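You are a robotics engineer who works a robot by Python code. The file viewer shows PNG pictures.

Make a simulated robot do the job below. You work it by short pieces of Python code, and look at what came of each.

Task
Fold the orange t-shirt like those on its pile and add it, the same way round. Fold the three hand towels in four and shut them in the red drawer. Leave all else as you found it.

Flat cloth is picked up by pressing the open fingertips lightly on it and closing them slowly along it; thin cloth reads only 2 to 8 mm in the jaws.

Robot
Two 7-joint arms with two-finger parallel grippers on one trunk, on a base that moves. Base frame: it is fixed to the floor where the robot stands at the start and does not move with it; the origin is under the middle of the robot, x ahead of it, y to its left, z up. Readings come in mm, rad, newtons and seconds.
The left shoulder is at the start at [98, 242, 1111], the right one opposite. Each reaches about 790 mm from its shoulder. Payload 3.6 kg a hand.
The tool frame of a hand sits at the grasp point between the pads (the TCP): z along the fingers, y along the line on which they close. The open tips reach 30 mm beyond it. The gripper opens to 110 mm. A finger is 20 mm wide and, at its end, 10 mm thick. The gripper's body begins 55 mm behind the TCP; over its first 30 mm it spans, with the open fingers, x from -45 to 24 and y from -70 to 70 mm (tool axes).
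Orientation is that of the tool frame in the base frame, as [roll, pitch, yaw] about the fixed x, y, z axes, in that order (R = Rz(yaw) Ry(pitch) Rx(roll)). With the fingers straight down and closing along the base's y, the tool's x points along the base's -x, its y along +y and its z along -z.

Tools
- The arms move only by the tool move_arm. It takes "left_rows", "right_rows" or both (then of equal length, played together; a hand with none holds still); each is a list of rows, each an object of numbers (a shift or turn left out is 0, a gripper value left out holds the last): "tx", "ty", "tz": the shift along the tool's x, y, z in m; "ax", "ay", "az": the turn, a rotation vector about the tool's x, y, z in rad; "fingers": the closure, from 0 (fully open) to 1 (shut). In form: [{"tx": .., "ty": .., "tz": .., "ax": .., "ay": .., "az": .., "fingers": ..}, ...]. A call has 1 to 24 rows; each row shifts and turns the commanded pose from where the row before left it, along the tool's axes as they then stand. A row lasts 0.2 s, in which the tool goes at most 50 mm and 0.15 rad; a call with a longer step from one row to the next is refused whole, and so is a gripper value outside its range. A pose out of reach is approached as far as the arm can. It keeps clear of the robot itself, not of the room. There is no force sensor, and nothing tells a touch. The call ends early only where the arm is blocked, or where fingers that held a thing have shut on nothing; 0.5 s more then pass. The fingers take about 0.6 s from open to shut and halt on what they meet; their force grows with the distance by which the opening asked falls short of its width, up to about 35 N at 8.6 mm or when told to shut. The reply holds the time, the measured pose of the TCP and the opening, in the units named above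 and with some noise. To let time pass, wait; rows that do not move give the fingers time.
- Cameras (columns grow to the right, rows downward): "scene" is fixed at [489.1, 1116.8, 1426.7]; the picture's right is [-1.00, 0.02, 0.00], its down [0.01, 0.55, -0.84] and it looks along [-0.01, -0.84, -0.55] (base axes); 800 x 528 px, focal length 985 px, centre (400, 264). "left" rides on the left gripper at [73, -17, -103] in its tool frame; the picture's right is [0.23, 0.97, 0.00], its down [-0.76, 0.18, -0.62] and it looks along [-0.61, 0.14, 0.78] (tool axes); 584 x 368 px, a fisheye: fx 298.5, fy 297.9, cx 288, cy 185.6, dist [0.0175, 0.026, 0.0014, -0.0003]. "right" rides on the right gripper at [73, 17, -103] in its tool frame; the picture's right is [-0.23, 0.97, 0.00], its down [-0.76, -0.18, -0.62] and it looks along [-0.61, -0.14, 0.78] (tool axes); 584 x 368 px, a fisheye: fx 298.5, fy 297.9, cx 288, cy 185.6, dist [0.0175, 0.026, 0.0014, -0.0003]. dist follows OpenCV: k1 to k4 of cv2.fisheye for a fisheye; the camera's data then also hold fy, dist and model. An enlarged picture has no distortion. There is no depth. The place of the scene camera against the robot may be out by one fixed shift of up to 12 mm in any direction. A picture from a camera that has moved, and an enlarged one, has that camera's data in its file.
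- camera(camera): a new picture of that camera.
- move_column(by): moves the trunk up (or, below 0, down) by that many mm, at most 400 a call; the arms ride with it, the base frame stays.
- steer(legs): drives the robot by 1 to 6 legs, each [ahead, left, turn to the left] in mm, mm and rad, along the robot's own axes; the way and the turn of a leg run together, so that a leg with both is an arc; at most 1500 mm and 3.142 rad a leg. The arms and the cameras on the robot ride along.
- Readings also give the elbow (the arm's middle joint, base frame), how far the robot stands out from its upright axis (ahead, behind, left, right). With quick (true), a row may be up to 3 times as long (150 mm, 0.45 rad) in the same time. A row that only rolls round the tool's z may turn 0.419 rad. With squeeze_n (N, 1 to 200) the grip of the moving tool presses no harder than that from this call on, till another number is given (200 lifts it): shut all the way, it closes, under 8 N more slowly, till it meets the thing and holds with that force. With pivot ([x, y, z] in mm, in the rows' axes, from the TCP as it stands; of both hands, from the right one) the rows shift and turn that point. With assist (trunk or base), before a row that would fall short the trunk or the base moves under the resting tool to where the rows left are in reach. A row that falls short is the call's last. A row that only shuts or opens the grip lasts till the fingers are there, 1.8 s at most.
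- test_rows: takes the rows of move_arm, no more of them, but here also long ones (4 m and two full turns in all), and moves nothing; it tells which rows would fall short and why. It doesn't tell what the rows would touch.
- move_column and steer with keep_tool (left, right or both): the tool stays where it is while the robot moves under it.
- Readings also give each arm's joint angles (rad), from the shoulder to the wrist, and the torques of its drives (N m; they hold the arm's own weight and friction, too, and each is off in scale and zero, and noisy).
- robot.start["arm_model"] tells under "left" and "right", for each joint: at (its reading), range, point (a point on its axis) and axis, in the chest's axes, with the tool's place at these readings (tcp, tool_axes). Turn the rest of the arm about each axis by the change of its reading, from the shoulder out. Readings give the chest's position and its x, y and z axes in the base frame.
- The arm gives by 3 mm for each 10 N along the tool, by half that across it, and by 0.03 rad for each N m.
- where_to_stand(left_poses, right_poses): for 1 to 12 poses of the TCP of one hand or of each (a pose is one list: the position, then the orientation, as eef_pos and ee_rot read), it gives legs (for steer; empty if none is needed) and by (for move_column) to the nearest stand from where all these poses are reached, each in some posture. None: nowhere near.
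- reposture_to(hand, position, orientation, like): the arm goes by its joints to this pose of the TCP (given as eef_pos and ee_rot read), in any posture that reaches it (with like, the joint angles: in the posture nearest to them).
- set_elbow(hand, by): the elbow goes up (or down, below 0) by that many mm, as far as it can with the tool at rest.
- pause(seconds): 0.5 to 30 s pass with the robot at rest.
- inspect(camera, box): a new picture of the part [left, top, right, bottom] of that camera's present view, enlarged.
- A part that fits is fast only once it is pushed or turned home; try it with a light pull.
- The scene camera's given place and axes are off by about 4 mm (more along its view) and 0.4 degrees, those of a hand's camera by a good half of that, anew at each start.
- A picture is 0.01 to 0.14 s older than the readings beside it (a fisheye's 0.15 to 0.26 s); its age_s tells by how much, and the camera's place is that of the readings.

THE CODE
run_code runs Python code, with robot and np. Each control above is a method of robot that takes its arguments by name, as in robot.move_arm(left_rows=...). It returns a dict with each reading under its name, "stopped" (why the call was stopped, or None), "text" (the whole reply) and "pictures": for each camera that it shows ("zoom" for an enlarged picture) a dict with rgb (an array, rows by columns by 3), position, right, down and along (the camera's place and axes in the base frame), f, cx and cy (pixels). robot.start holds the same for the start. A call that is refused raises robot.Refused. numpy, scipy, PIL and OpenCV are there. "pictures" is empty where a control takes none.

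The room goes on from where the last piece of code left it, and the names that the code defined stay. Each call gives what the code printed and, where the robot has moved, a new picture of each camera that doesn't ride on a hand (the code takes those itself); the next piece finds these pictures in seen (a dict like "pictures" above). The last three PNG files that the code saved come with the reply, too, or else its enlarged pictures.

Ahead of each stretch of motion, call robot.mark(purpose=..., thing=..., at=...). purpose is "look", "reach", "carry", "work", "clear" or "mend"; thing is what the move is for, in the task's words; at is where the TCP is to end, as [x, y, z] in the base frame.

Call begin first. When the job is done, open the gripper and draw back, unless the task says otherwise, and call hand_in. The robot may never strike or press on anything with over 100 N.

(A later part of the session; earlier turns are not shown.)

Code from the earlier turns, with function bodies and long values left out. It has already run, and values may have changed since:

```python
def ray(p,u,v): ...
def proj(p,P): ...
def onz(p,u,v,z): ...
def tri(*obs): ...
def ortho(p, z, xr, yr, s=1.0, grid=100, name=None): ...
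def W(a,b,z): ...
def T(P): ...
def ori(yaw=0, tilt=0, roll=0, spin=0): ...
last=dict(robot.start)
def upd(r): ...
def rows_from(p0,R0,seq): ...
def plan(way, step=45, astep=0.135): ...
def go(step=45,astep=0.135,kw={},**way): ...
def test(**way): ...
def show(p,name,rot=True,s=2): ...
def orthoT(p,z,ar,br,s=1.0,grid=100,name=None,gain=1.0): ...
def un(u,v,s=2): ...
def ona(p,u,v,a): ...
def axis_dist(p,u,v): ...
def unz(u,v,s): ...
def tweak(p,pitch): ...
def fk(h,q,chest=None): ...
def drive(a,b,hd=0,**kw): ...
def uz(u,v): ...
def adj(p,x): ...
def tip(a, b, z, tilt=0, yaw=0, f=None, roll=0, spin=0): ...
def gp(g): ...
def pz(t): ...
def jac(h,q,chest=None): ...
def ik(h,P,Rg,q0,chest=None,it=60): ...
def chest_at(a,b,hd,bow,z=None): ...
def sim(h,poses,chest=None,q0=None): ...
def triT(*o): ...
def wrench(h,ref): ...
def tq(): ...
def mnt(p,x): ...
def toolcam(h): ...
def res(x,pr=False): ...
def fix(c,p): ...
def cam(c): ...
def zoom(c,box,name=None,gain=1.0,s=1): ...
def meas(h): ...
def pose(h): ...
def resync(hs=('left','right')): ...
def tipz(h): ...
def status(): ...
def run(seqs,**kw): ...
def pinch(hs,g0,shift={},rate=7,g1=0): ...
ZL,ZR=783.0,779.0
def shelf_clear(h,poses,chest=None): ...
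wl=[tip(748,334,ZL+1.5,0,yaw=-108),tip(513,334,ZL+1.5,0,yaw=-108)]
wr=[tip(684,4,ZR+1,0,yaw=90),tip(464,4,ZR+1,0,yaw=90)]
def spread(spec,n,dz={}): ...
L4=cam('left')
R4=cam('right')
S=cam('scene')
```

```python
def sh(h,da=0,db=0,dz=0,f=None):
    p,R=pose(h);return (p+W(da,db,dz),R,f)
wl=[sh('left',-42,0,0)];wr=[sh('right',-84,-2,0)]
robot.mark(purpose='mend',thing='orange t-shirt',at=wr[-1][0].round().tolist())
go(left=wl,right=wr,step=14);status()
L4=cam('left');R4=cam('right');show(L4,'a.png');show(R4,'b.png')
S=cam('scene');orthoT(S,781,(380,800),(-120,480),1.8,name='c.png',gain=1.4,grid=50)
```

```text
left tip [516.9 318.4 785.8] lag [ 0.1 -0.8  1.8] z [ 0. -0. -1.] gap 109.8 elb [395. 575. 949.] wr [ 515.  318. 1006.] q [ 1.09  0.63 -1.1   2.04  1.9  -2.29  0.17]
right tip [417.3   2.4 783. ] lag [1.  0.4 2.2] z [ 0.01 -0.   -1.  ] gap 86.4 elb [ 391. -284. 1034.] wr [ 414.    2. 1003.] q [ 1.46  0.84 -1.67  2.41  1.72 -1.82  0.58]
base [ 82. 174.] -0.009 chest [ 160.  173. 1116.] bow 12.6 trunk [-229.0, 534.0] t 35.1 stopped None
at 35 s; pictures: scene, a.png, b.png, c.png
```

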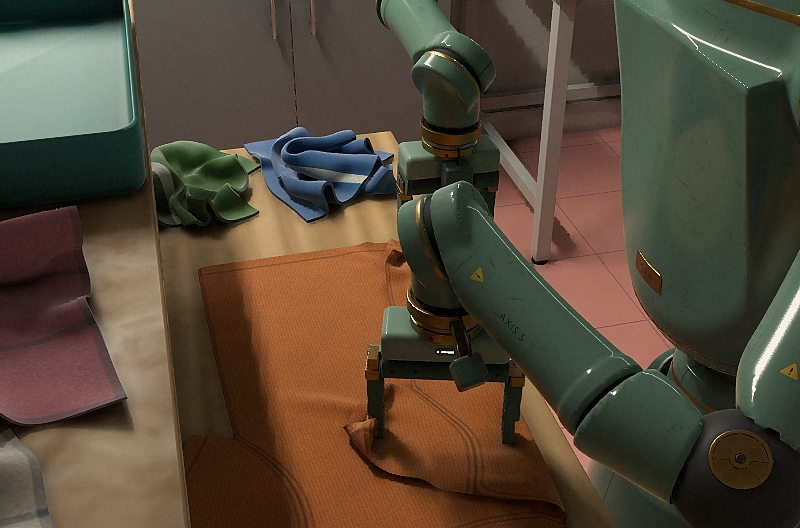

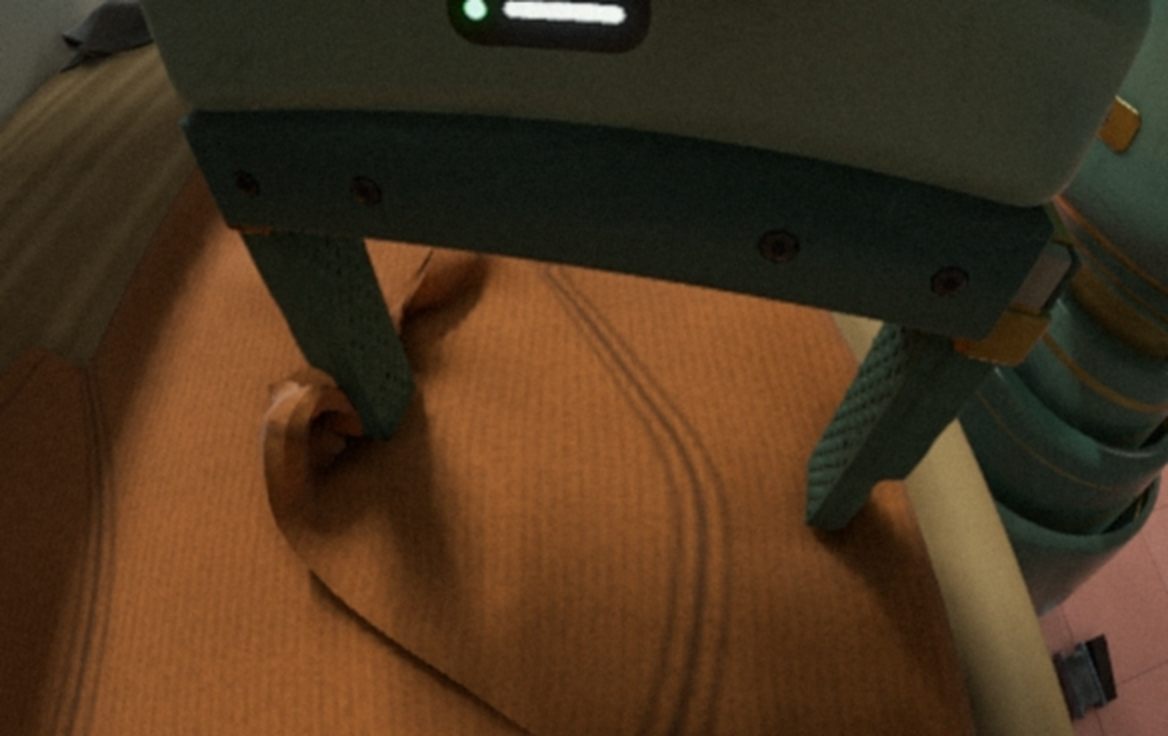

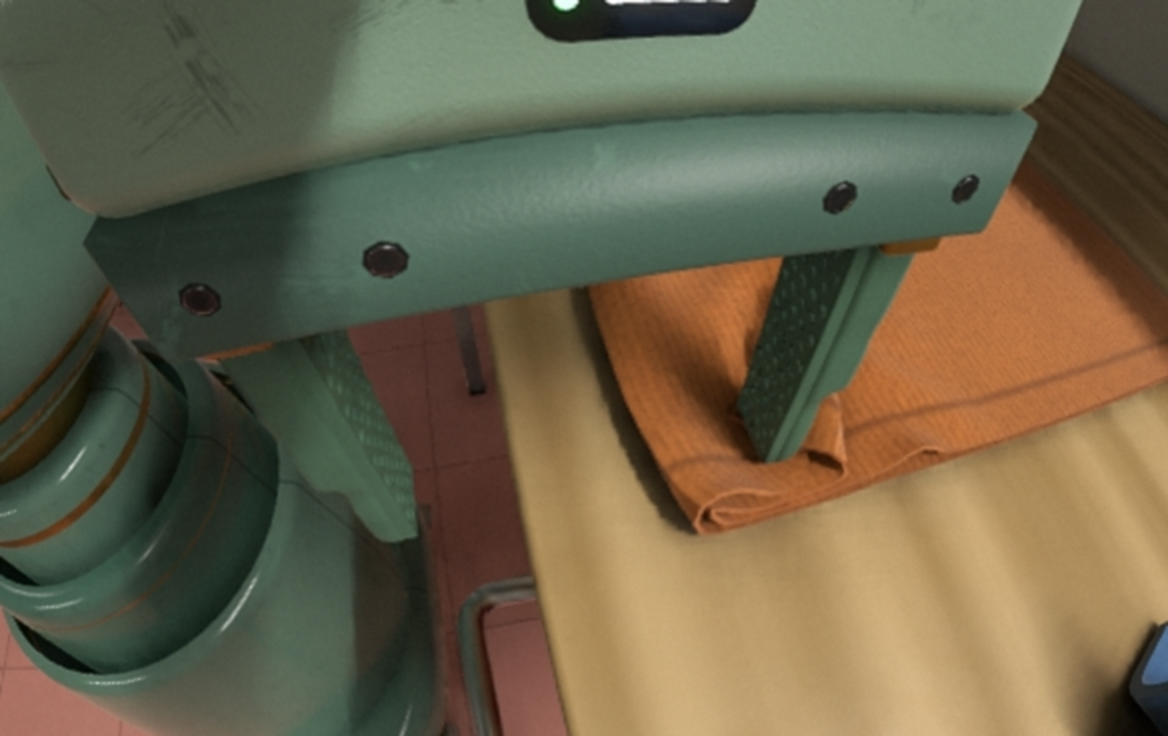

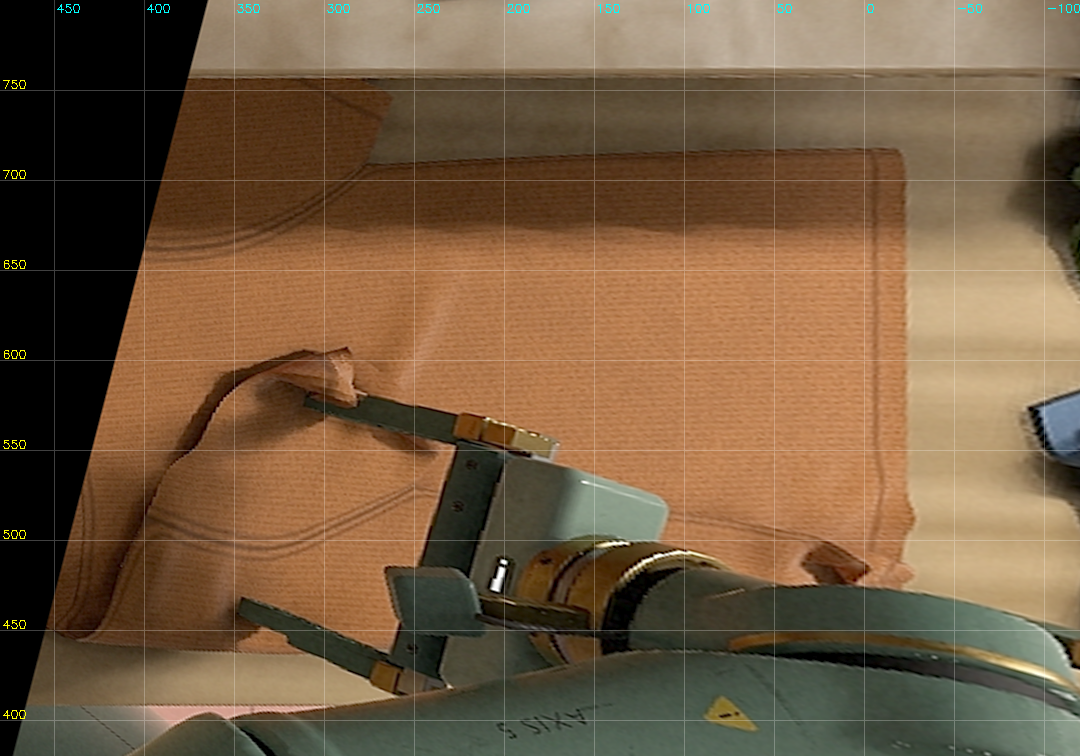

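```python
wl=[sh('left',2,-1,12),sh('left',42,-14,11),tip(640,320,ZL+45,0,yaw=-110,f=gp(60)),tip(725,345,ZL+30,0,yaw=-115,f=gp(34))]
wr=[sh('right',3,0,14),sh('right',45,0,30,f=gp(70)),tip(590,-4,ZR+45,0,yaw=90,f=gp(45)),tip(690,-8,ZR+30,0,yaw=90,f=gp(34))]
sq=plan(dict(left=wl,right=wr),step=[15,18,45,45]);print(shelf_clear('left',sq['left']))
robot.mark(purpose='reach',thing='orange t-shirt',at=wr[-1][0].round().tolist())
run(sq);status()
L4=cam('left');R4=cam('right');show(L4,'a.png');show(R4,'b.png')
```

```text
(72, 0)
left tip [724.9 344.1 814.1] lag [-0.  -0.9  1.1] z [-0.  0. -1.] gap 34.0 elb [466. 467. 993.] wr [ 725.  344. 1034.] q [ 1.33  0.25 -0.84  1.01  1.66 -2.23 -0.69]
right tip [689.9  -7.6 809.9] lag [0.1 0.4 0.9] z [-0.01 -0.   -1.  ] gap 34.4 elb [ 462. -183. 1050.] wr [ 691.   -8. 1030.] q [ 1.57  0.46 -1.45  1.23  1.97 -1.85 -0.23]
base [ 82. 174.] -0.009 chest [ 160.  173. 1116.] bow 12.6 trunk [-229.0, 534.0] t 37.6 stopped None
at 38 s; pictures: scene, a.png, b.png
```

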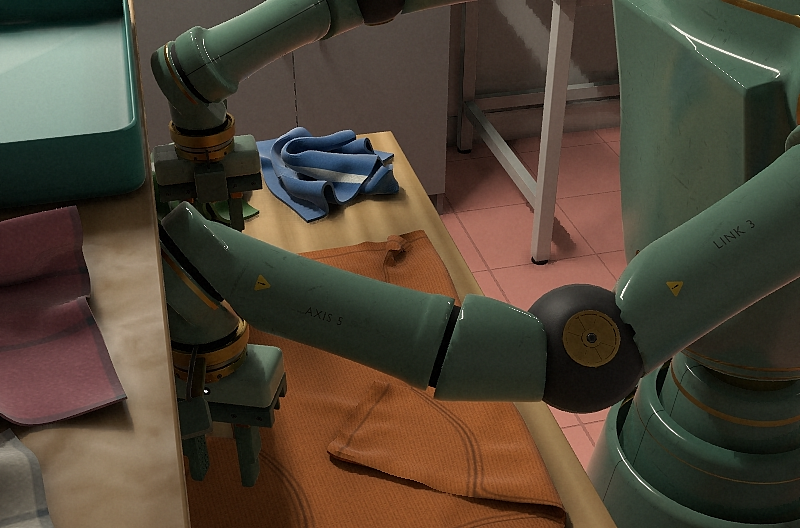

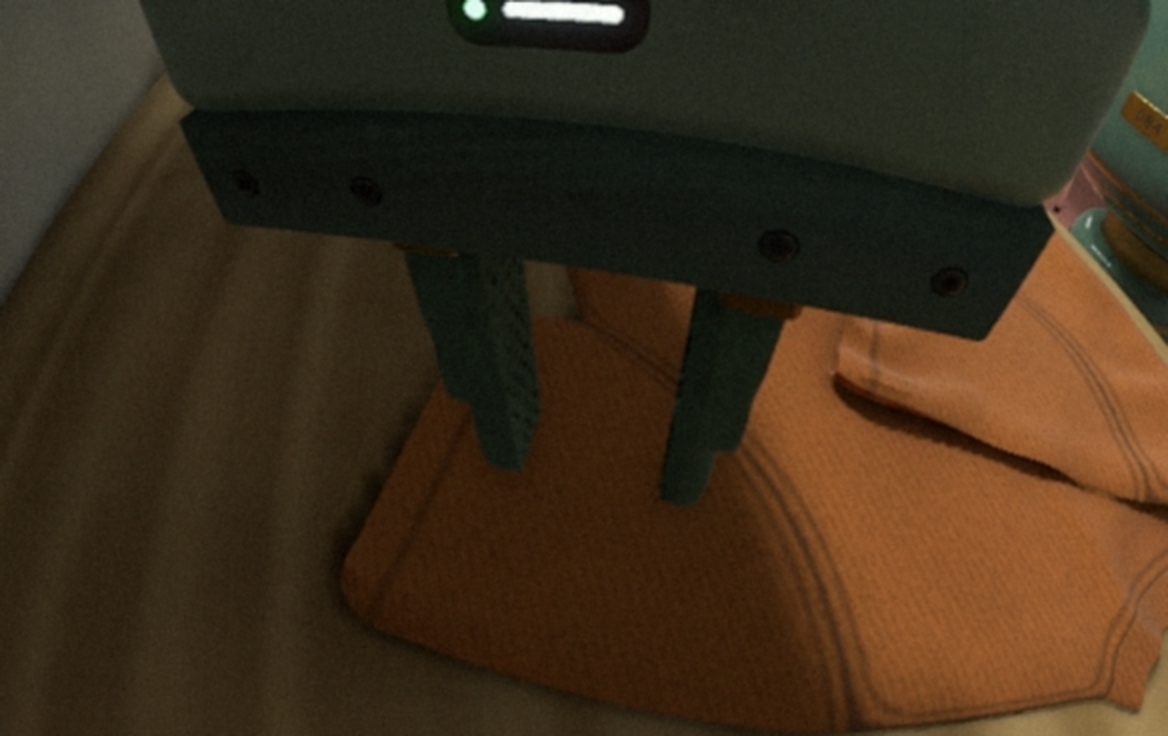

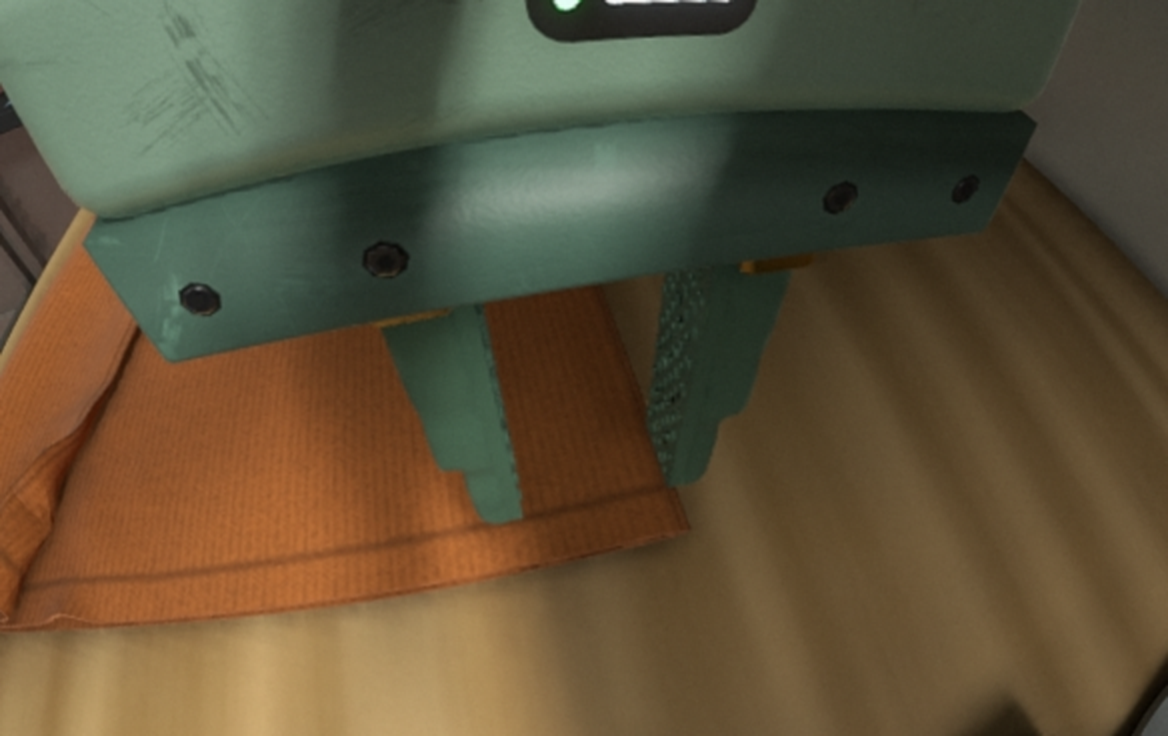

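```python
for uv in [(689,530),(600,290),(400,596),(10,625)]: print('R',T(onz(R4,*un(*uv),779)).round(0))
for uv in [(342,588),(440,388),(582,318),(850,733),(1138,710),(835,378)]: print('L',T(onz(L4,*un(*uv),782)).round(0))
robot.mark(purpose='reach',thing='orange t-shirt',at=meas('left')[0].round().tolist())
r=upd(robot.move_column(by=-35,keep_tool='both'));status();resync()
print(last['chest position'],last['stands out'])
```

```text
R [716. -18. 779.]
R [714.  84. 779.]
R [631. -20. 779.]
R [477. -17. 779.]
L [808. 358. 782.]
L [772. 289. 782.]
L [716. 267. 782.]
L [675. 430. 782.]
L [575. 466. 782.]
L [631. 316. 782.]
left tip [725.1 344.2 814.5] lag [-0.  -0.8  1.5] z [ 0.  0. -1.] gap 34.0 elb [480. 484. 966.] wr [ 724.  344. 1035.] q [ 1.4   0.3  -0.85  1.15  1.83 -2.39 -0.5 ]
right tip [689.7  -8.3 809.4] lag [-0.2 -0.3  0.4] z [-0. -0. -1.] gap 34.4 elb [ 473. -199. 1030.] wr [ 690.   -8. 1030.] q [ 1.66  0.51 -1.44  1.35  2.04 -1.94 -0.12]
base [ 82. 174.] -0.009 chest [ 175.  173. 1081.] bow 15.0 trunk [-194.0, 569.0] t 38.9 stopped None
[129.7, 208.6, 1081.1] [700.0, 320.0, 390.0, 440.0]
at 39 s; pictures: scene
```

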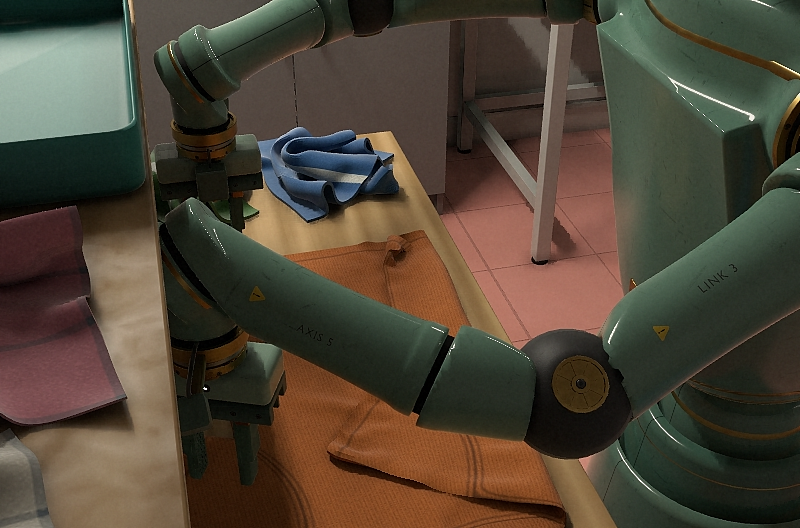

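```python
wl=[tip(772,349,ZL+18,0,yaw=-117),tip(779,349,ZL+6,0,yaw=-117),tip(779,349,ZL-2,0,yaw=-117)]
wr=[tip(693,-6,ZR+18,0,yaw=90),tip(694,-5,ZR+6,0,yaw=90),tip(694,-5,ZR-3,0,yaw=90)]
r=test(left=wl,right=wr)
if 'every row' in r['text']:
    robot.mark(purpose='reach',thing='orange t-shirt',at=wl[-1][0].round().tolist())
    go(left=wl,right=wr,step=[30,15,8]);status()
    L4=cam('left');R4=cam('right');show(L4,'a.png');show(R4,'b.png')
```

```text
every row is in reach
left tip [778.5 348.9 786.4] lag [-0.6 -0.1  5.4] z [ 0.01 -0.   -1.  ] gap 33.8 elb [ 499.  423. 1000.] wr [ 777.  348. 1007.] q [ 1.52  0.1  -0.82  0.58  1.48 -2.04 -1.03]
right tip [693.9  -4.5 779.7] lag [-0.2  0.6  3.7] z [ 0. -0. -1.] gap 34.4 elb [ 473. -190. 1013.] wr [ 693.   -4. 1000.] q [ 1.6   0.48 -1.43  1.3   1.96 -1.87 -0.18]
base [ 82. 174.] -0.009 chest [ 173.  173. 1081.] bow 14.9 trunk [-194.0, 569.0] t 40.1 stopped None
at 40 s; pictures: scene, a.png, b.png
```

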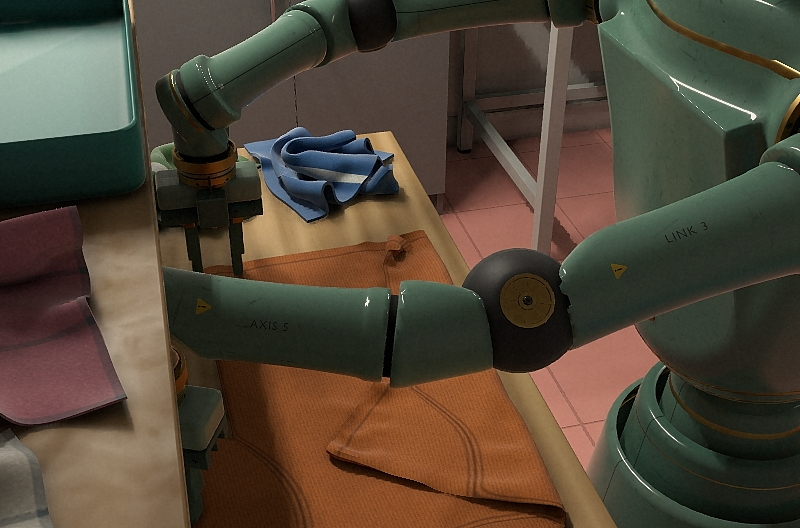

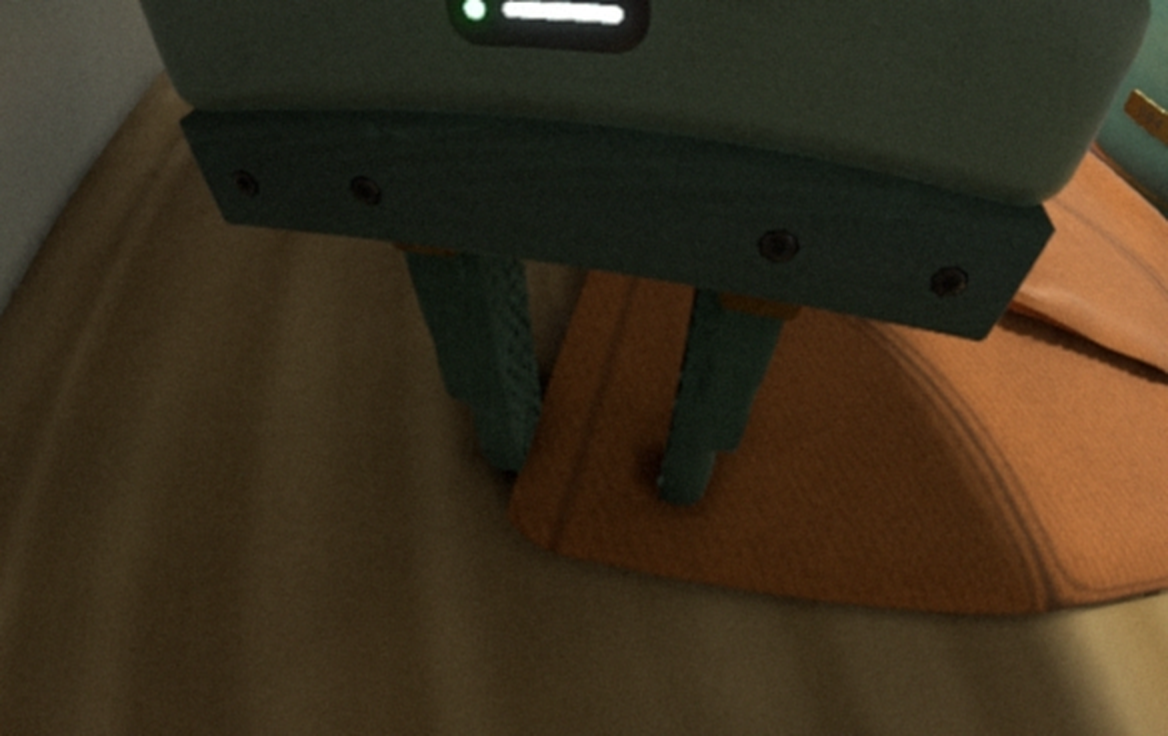

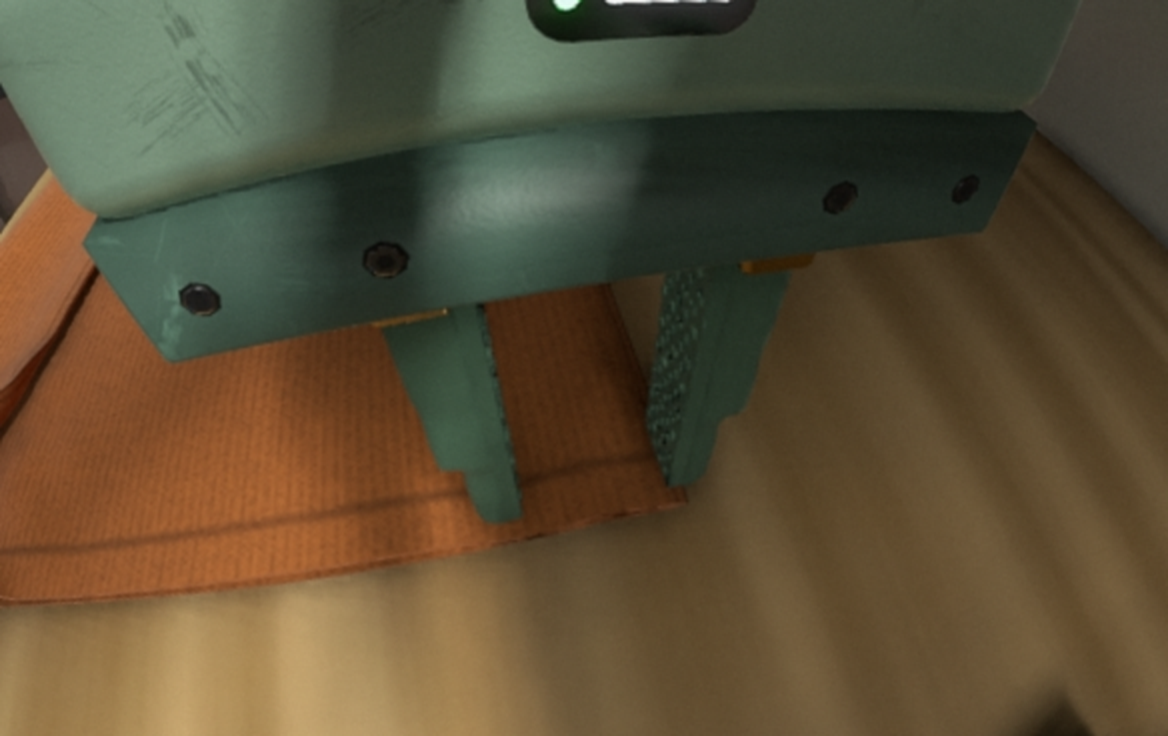

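```python
robot.mark(purpose='work',thing='orange t-shirt',at=W(766,356,812).round().tolist())
pinch(['left','right'],34,{'left':(-12.5,6.4,2),'right':(-14,0,0.5)},rate=6);status()
zoom('left',[220,70,360,190],'a.png',gain=1.9,s=1.5);zoom('right',[220,70,360,190],'b.png',gain=1.6,s=1.5)
```

```text
left tip [766.7 354.6 786.1] lag [-0.  -0.8  3.1] z [ 0.01 -0.   -1.  ] gap 3.8 elb [492. 446. 980.] wr [ 765.  356. 1007.] q [ 1.45  0.18 -0.8   0.78  1.54 -2.14 -0.9 ]
right tip [681.4  -4.2 779.5] lag [1.2 0.8 3. ] z [ 0.01 -0.   -1.  ] gap 3.8 elb [ 468. -201. 1013.] wr [679.  -4. 999.] q [ 1.59  0.52 -1.44  1.39  1.96 -1.87 -0.12]
base [ 82. 174.] -0.009 chest [ 174.  173. 1081.] bow 15.0 trunk [-194.0, 569.0] t 42.0 stopped None
at 42 s; pictures: scene, a.png, b.png
```

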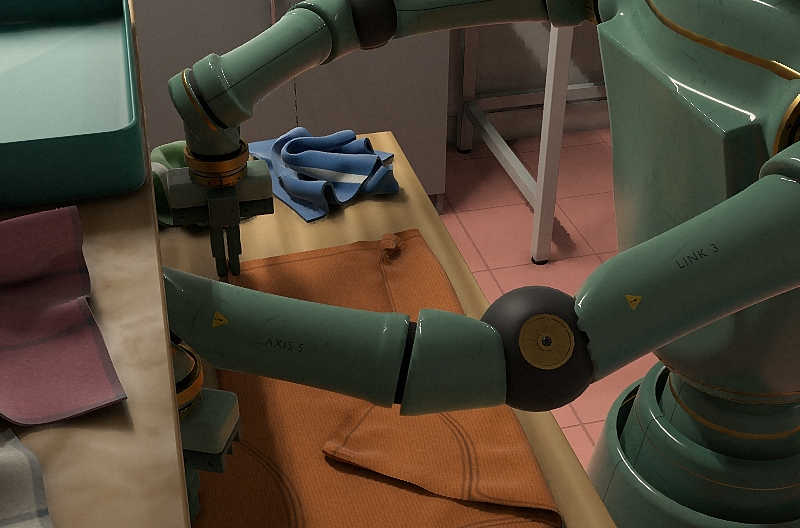

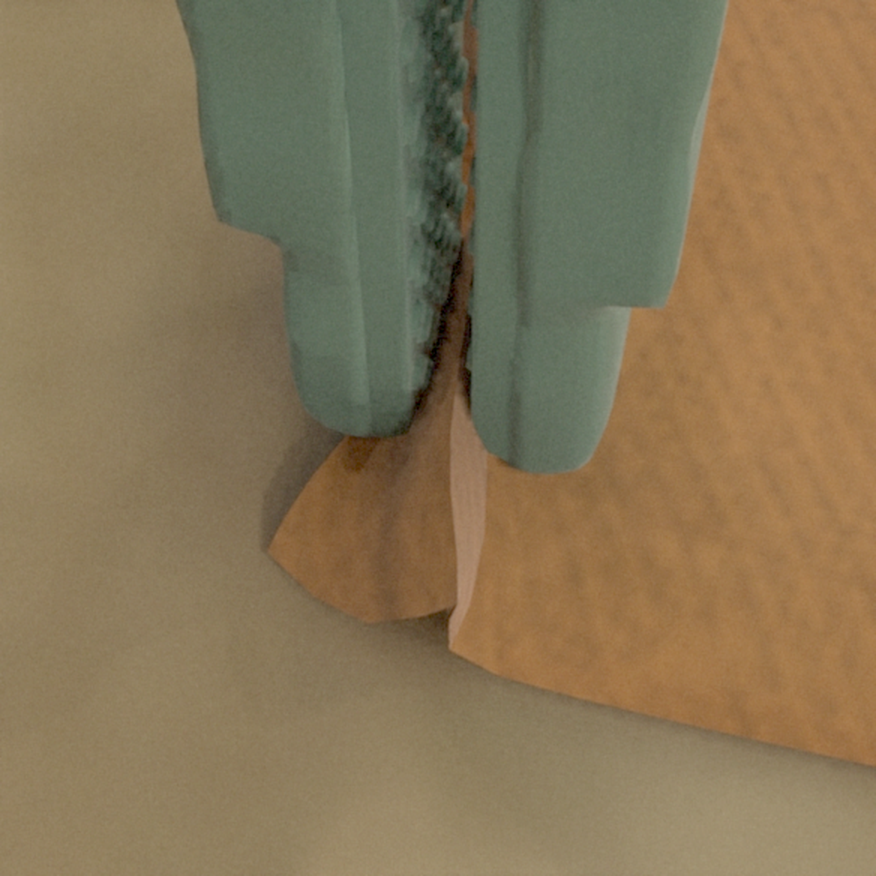

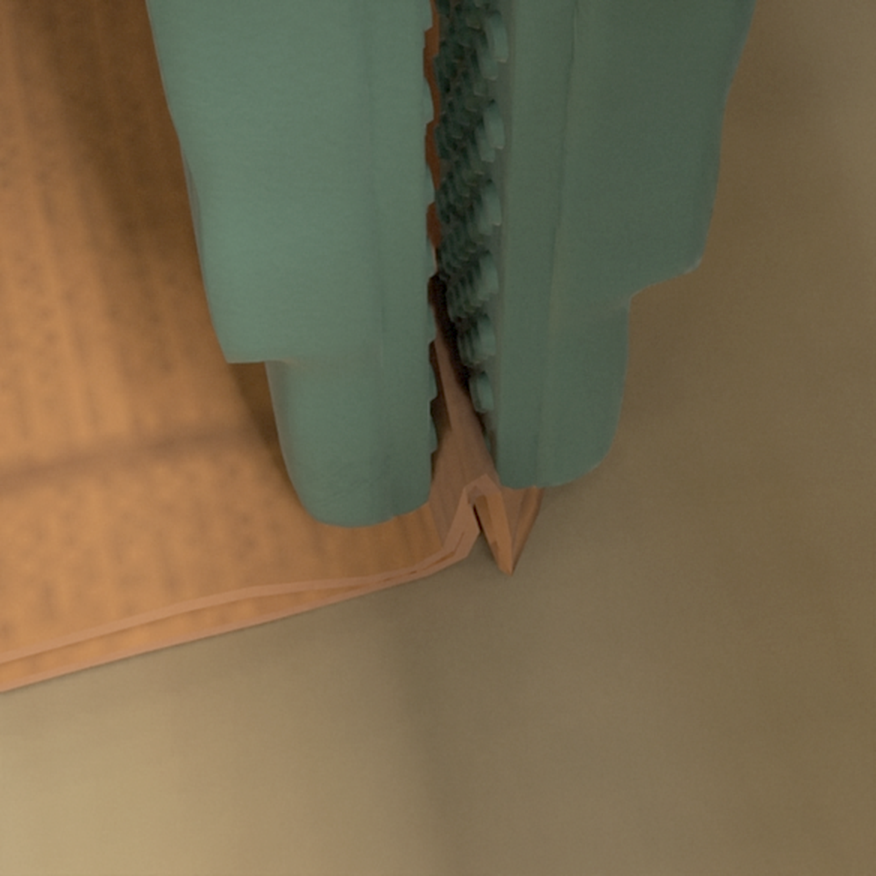

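```python
wl=[tip(a,b,ZL+3+z,t,spin=s) for a,b,z,t,s in [(752,355,22,4,115),(715,355,50,9,108),(670,355,80,14,99),(625,355,98,18,90)]]
wr=[tip(a,-5,ZR+z,t,spin=-90) for a,z,t in [(676,12,3),(663,27,8),(646,36,14),(629,39,19)]]
sq=plan(dict(left=wl,right=wr),step=28,astep=0.12);print(shelf_clear('left',sq['left']))
robot.mark(purpose='work',thing='orange t-shirt',at=W(485,355,830).round().tolist())
ok=run(sq)
if ok:
    r=upd(robot.move_column(by=100,keep_tool='both'));status();resync()
    wl=[tip(a,b,ZL+3+z,t,spin=s) for a,b,z,t,s in [(572,355,85,23,80),(527,355,53,27,71),(499,355,21,30,65)]]
    wr=[tip(a,-5,ZR+z,t,spin=-90) for a,z,t in [(610,35,24),(595,26,28),(586,15,31)]]
    r=test(left=wl,right=wr)
    if 'every row' in r['text']: go(left=wl,right=wr,step=26,astep=0.12);status()
L4=cam('left');R4=cam('right');show(L4,'a.png');show(R4,'b.png')
```

```text
(72, 0)
left tip [624.8 354.9 882.6] lag [-0.2 -0.1 -1.4] z [ 0.31 -0.   -0.95] gap 3.8 elb [ 377.  568. 1013.] wr [ 556.  355. 1092.] q [ 1.01  0.59 -0.9   1.84  1.51 -2.11  0.06]
right tip [629.6  -4.4 816.3] lag [ 0.5  0.7 -1.8] z [ 0.33 -0.   -0.94] gap 3.8 elb [ 396. -240. 1075.] wr [ 557.   -4. 1025.] q [ 1.33  0.66 -1.52  1.73  1.36 -1.52  0.01]
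base [ 82. 174.] -0.009 chest [ 137.  173. 1180.] bow 8.9 trunk [-294.0, 469.0] t 46.1 stopped None
every row is in reach
left tip [498.8 354.7 807.4] lag [-0.1 -0.3  0.4] z [ 0.5   0.   -0.87] gap 3.8 elb [267. 614. 962.] wr [ 389.  354. 1001.] q [ 0.55  0.77 -0.98  2.31  0.9  -1.92  0.63]
right tip [585.2  -4.9 795.3] lag [-0.7  0.1  1.4] z [ 0.51 -0.   -0.86] gap 3.8 elb [ 363. -264. 1050.] wr [472.  -5. 985.] q [ 1.18  0.76 -1.57  1.98  0.95 -1.5   0.26]
base [ 82. 174.] -0.009 chest [ 137.  173. 1181.] bow 8.8 trunk [-294.0, 469.0] t 48.9 stopped None
at 49 s; pictures: scene, a.png, b.png
```

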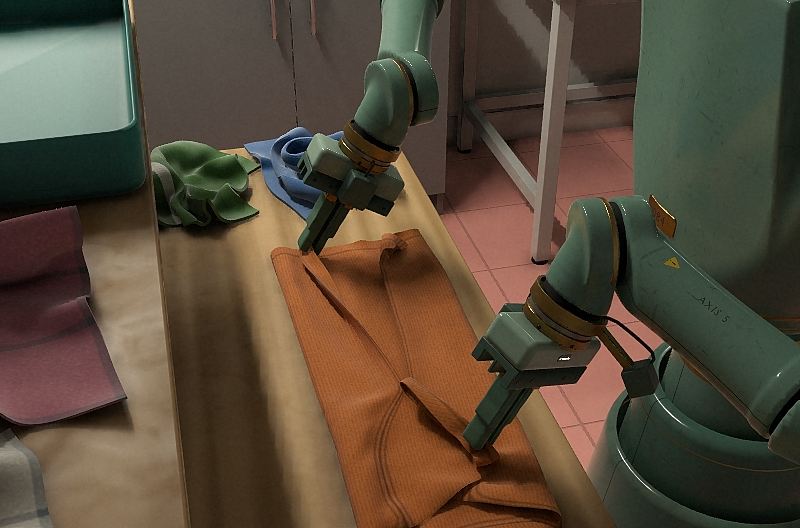

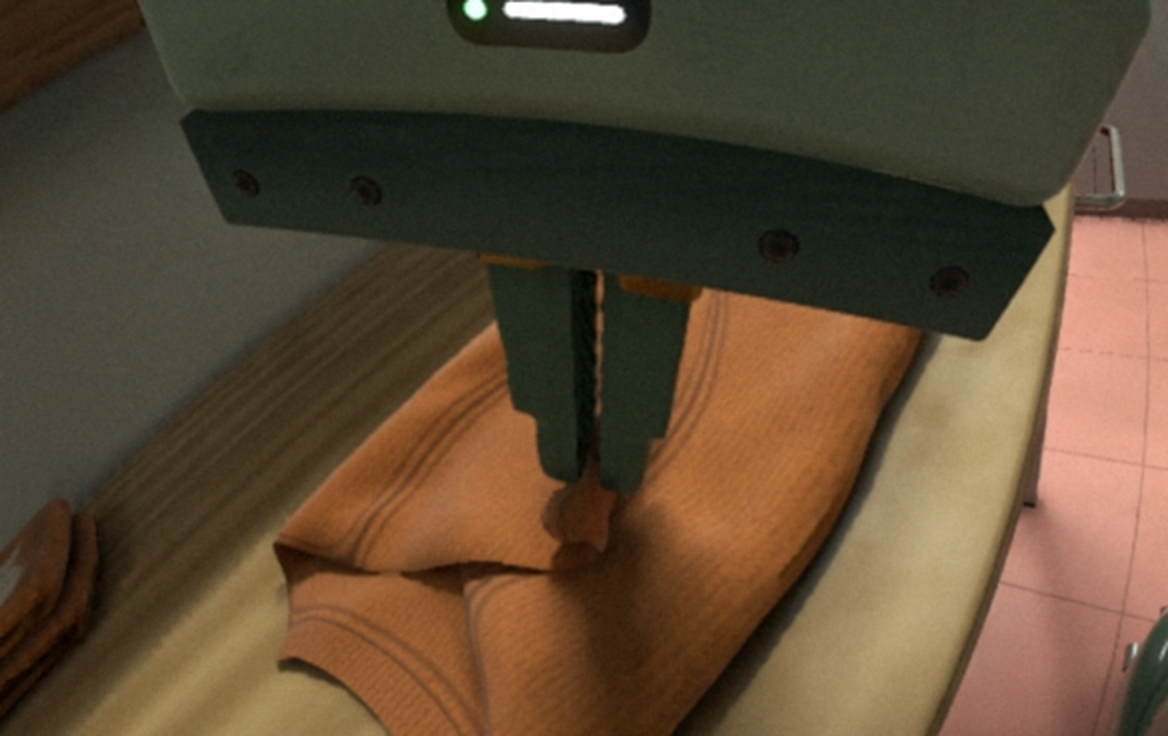

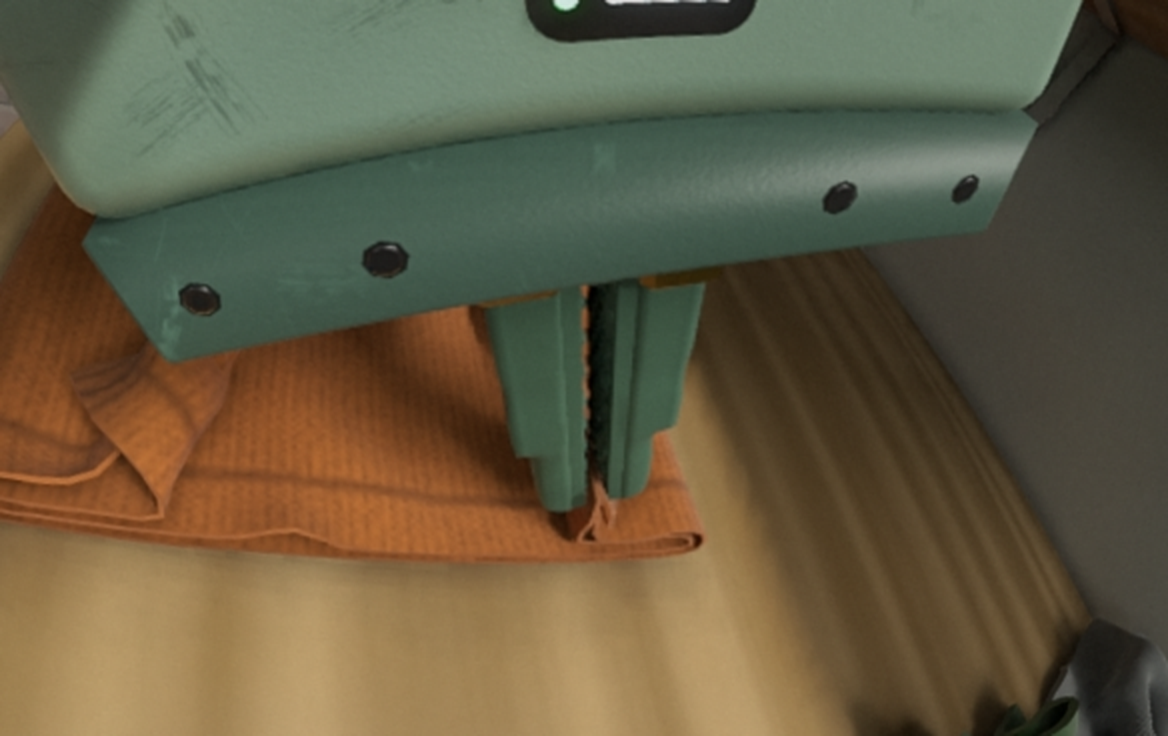

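```python
S=cam('scene');orthoT(S,783,(380,700),(-120,480),2,name='c.png',gain=1.4,grid=50)
zoom('scene',[260,210,580,528],'a.png',gain=1.3,s=1.3)
for uv in [(275,545),(278,662),(680,733)]: print('L',T(onz(L4,*un(*uv),785)).round(0))
```

```text
L [645. 439. 785.]
L [576. 462. 785.]
L [449. 401. 785.]
at 49 s; pictures: c.png, a.png
```

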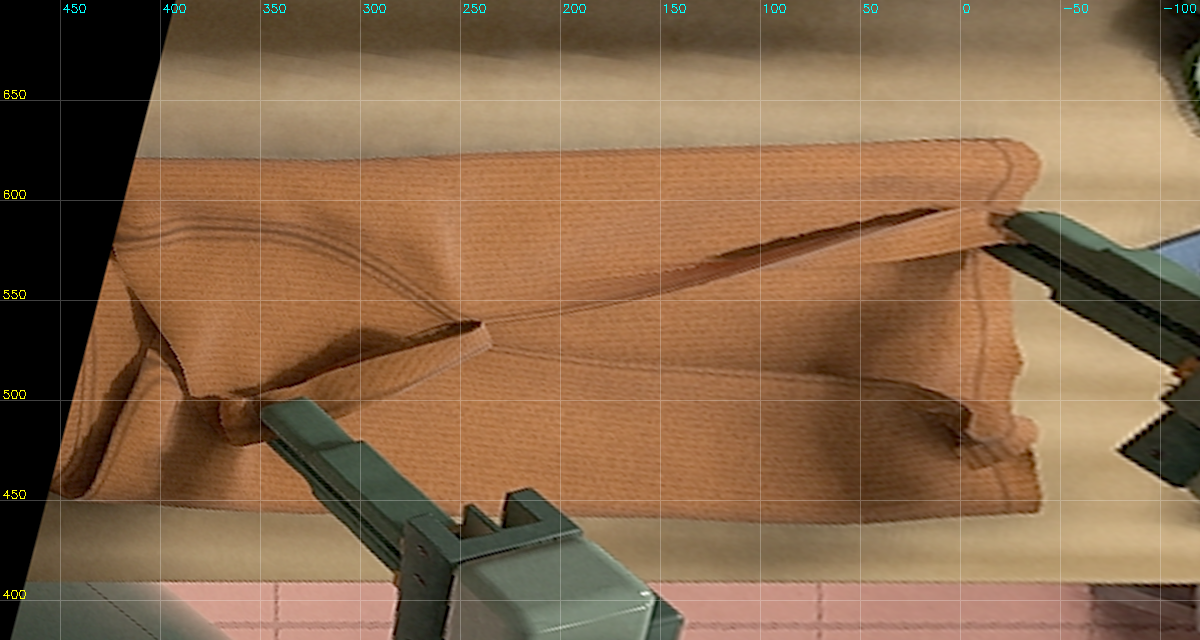

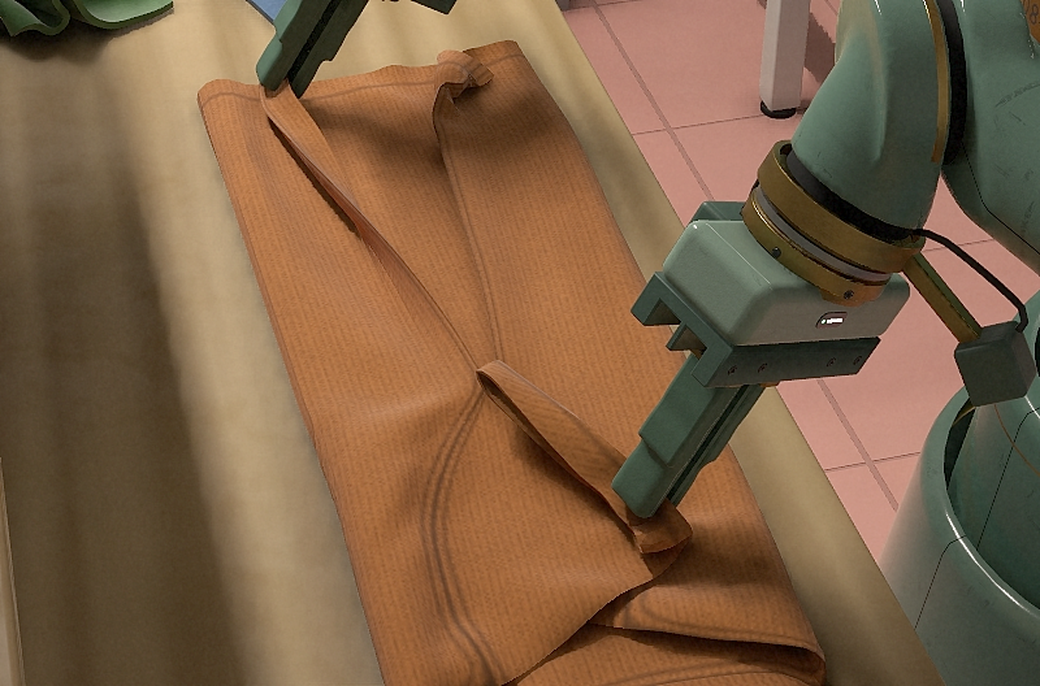

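```python
wl=[tip(496,355,807,25,spin=66,f=gp(22)),tip(484,352,806,14,spin=68),tip(462,348,804,6,spin=70),tip(436,344,803,2,spin=72),tip(432,344,835,0,spin=72)]
wr=[tip(584,-5,795,25,spin=-90,f=gp(22)),tip(574,-5,794,14,spin=-90),tip(552,-5,792,6,spin=-90),tip(524,-5,792,2,spin=-90),tip(518,-5,825,0,spin=-90)]
r=test(left=wl,right=wr)
if 'every row' in r['text']:
    robot.mark(purpose='clear',thing='orange t-shirt',at=wl[-1][0].round().tolist())
    go(left=wl,right=wr,step=[20,20,14,14,35],astep=0.1);status()
L4=cam('left');R4=cam('right');show(L4,'a.png');show(R4,'b.png')
S=cam('scene');orthoT(S,783,(380,700),(-120,480),2,name='c.png',gain=1.4,grid=50)
```

```text
every row is in reach
left tip [432.1 344.3 835.6] lag [0.2 0.2 0.6] z [-0.  0. -1.] gap 21.8 elb [ 329.  608. 1001.] wr [ 432.  343. 1056.] q [ 0.86  0.75 -1.07  2.26  1.85 -2.3   0.87]
right tip [517.9  -4.8 826.8] lag [-0.2  0.4  1.8] z [ 0. -0. -1.] gap 21.8 elb [ 388. -259. 1094.] wr [ 517.   -4. 1047.] q [ 1.38  0.74 -1.57  1.92  1.78 -1.74  0.16]
base [ 82. 174.] -0.009 chest [ 137.  173. 1181.] bow 8.8 trunk [-294.0, 469.0] t 51.3 stopped None
at 51 s; pictures: scene, a.png, b.png, c.png
```

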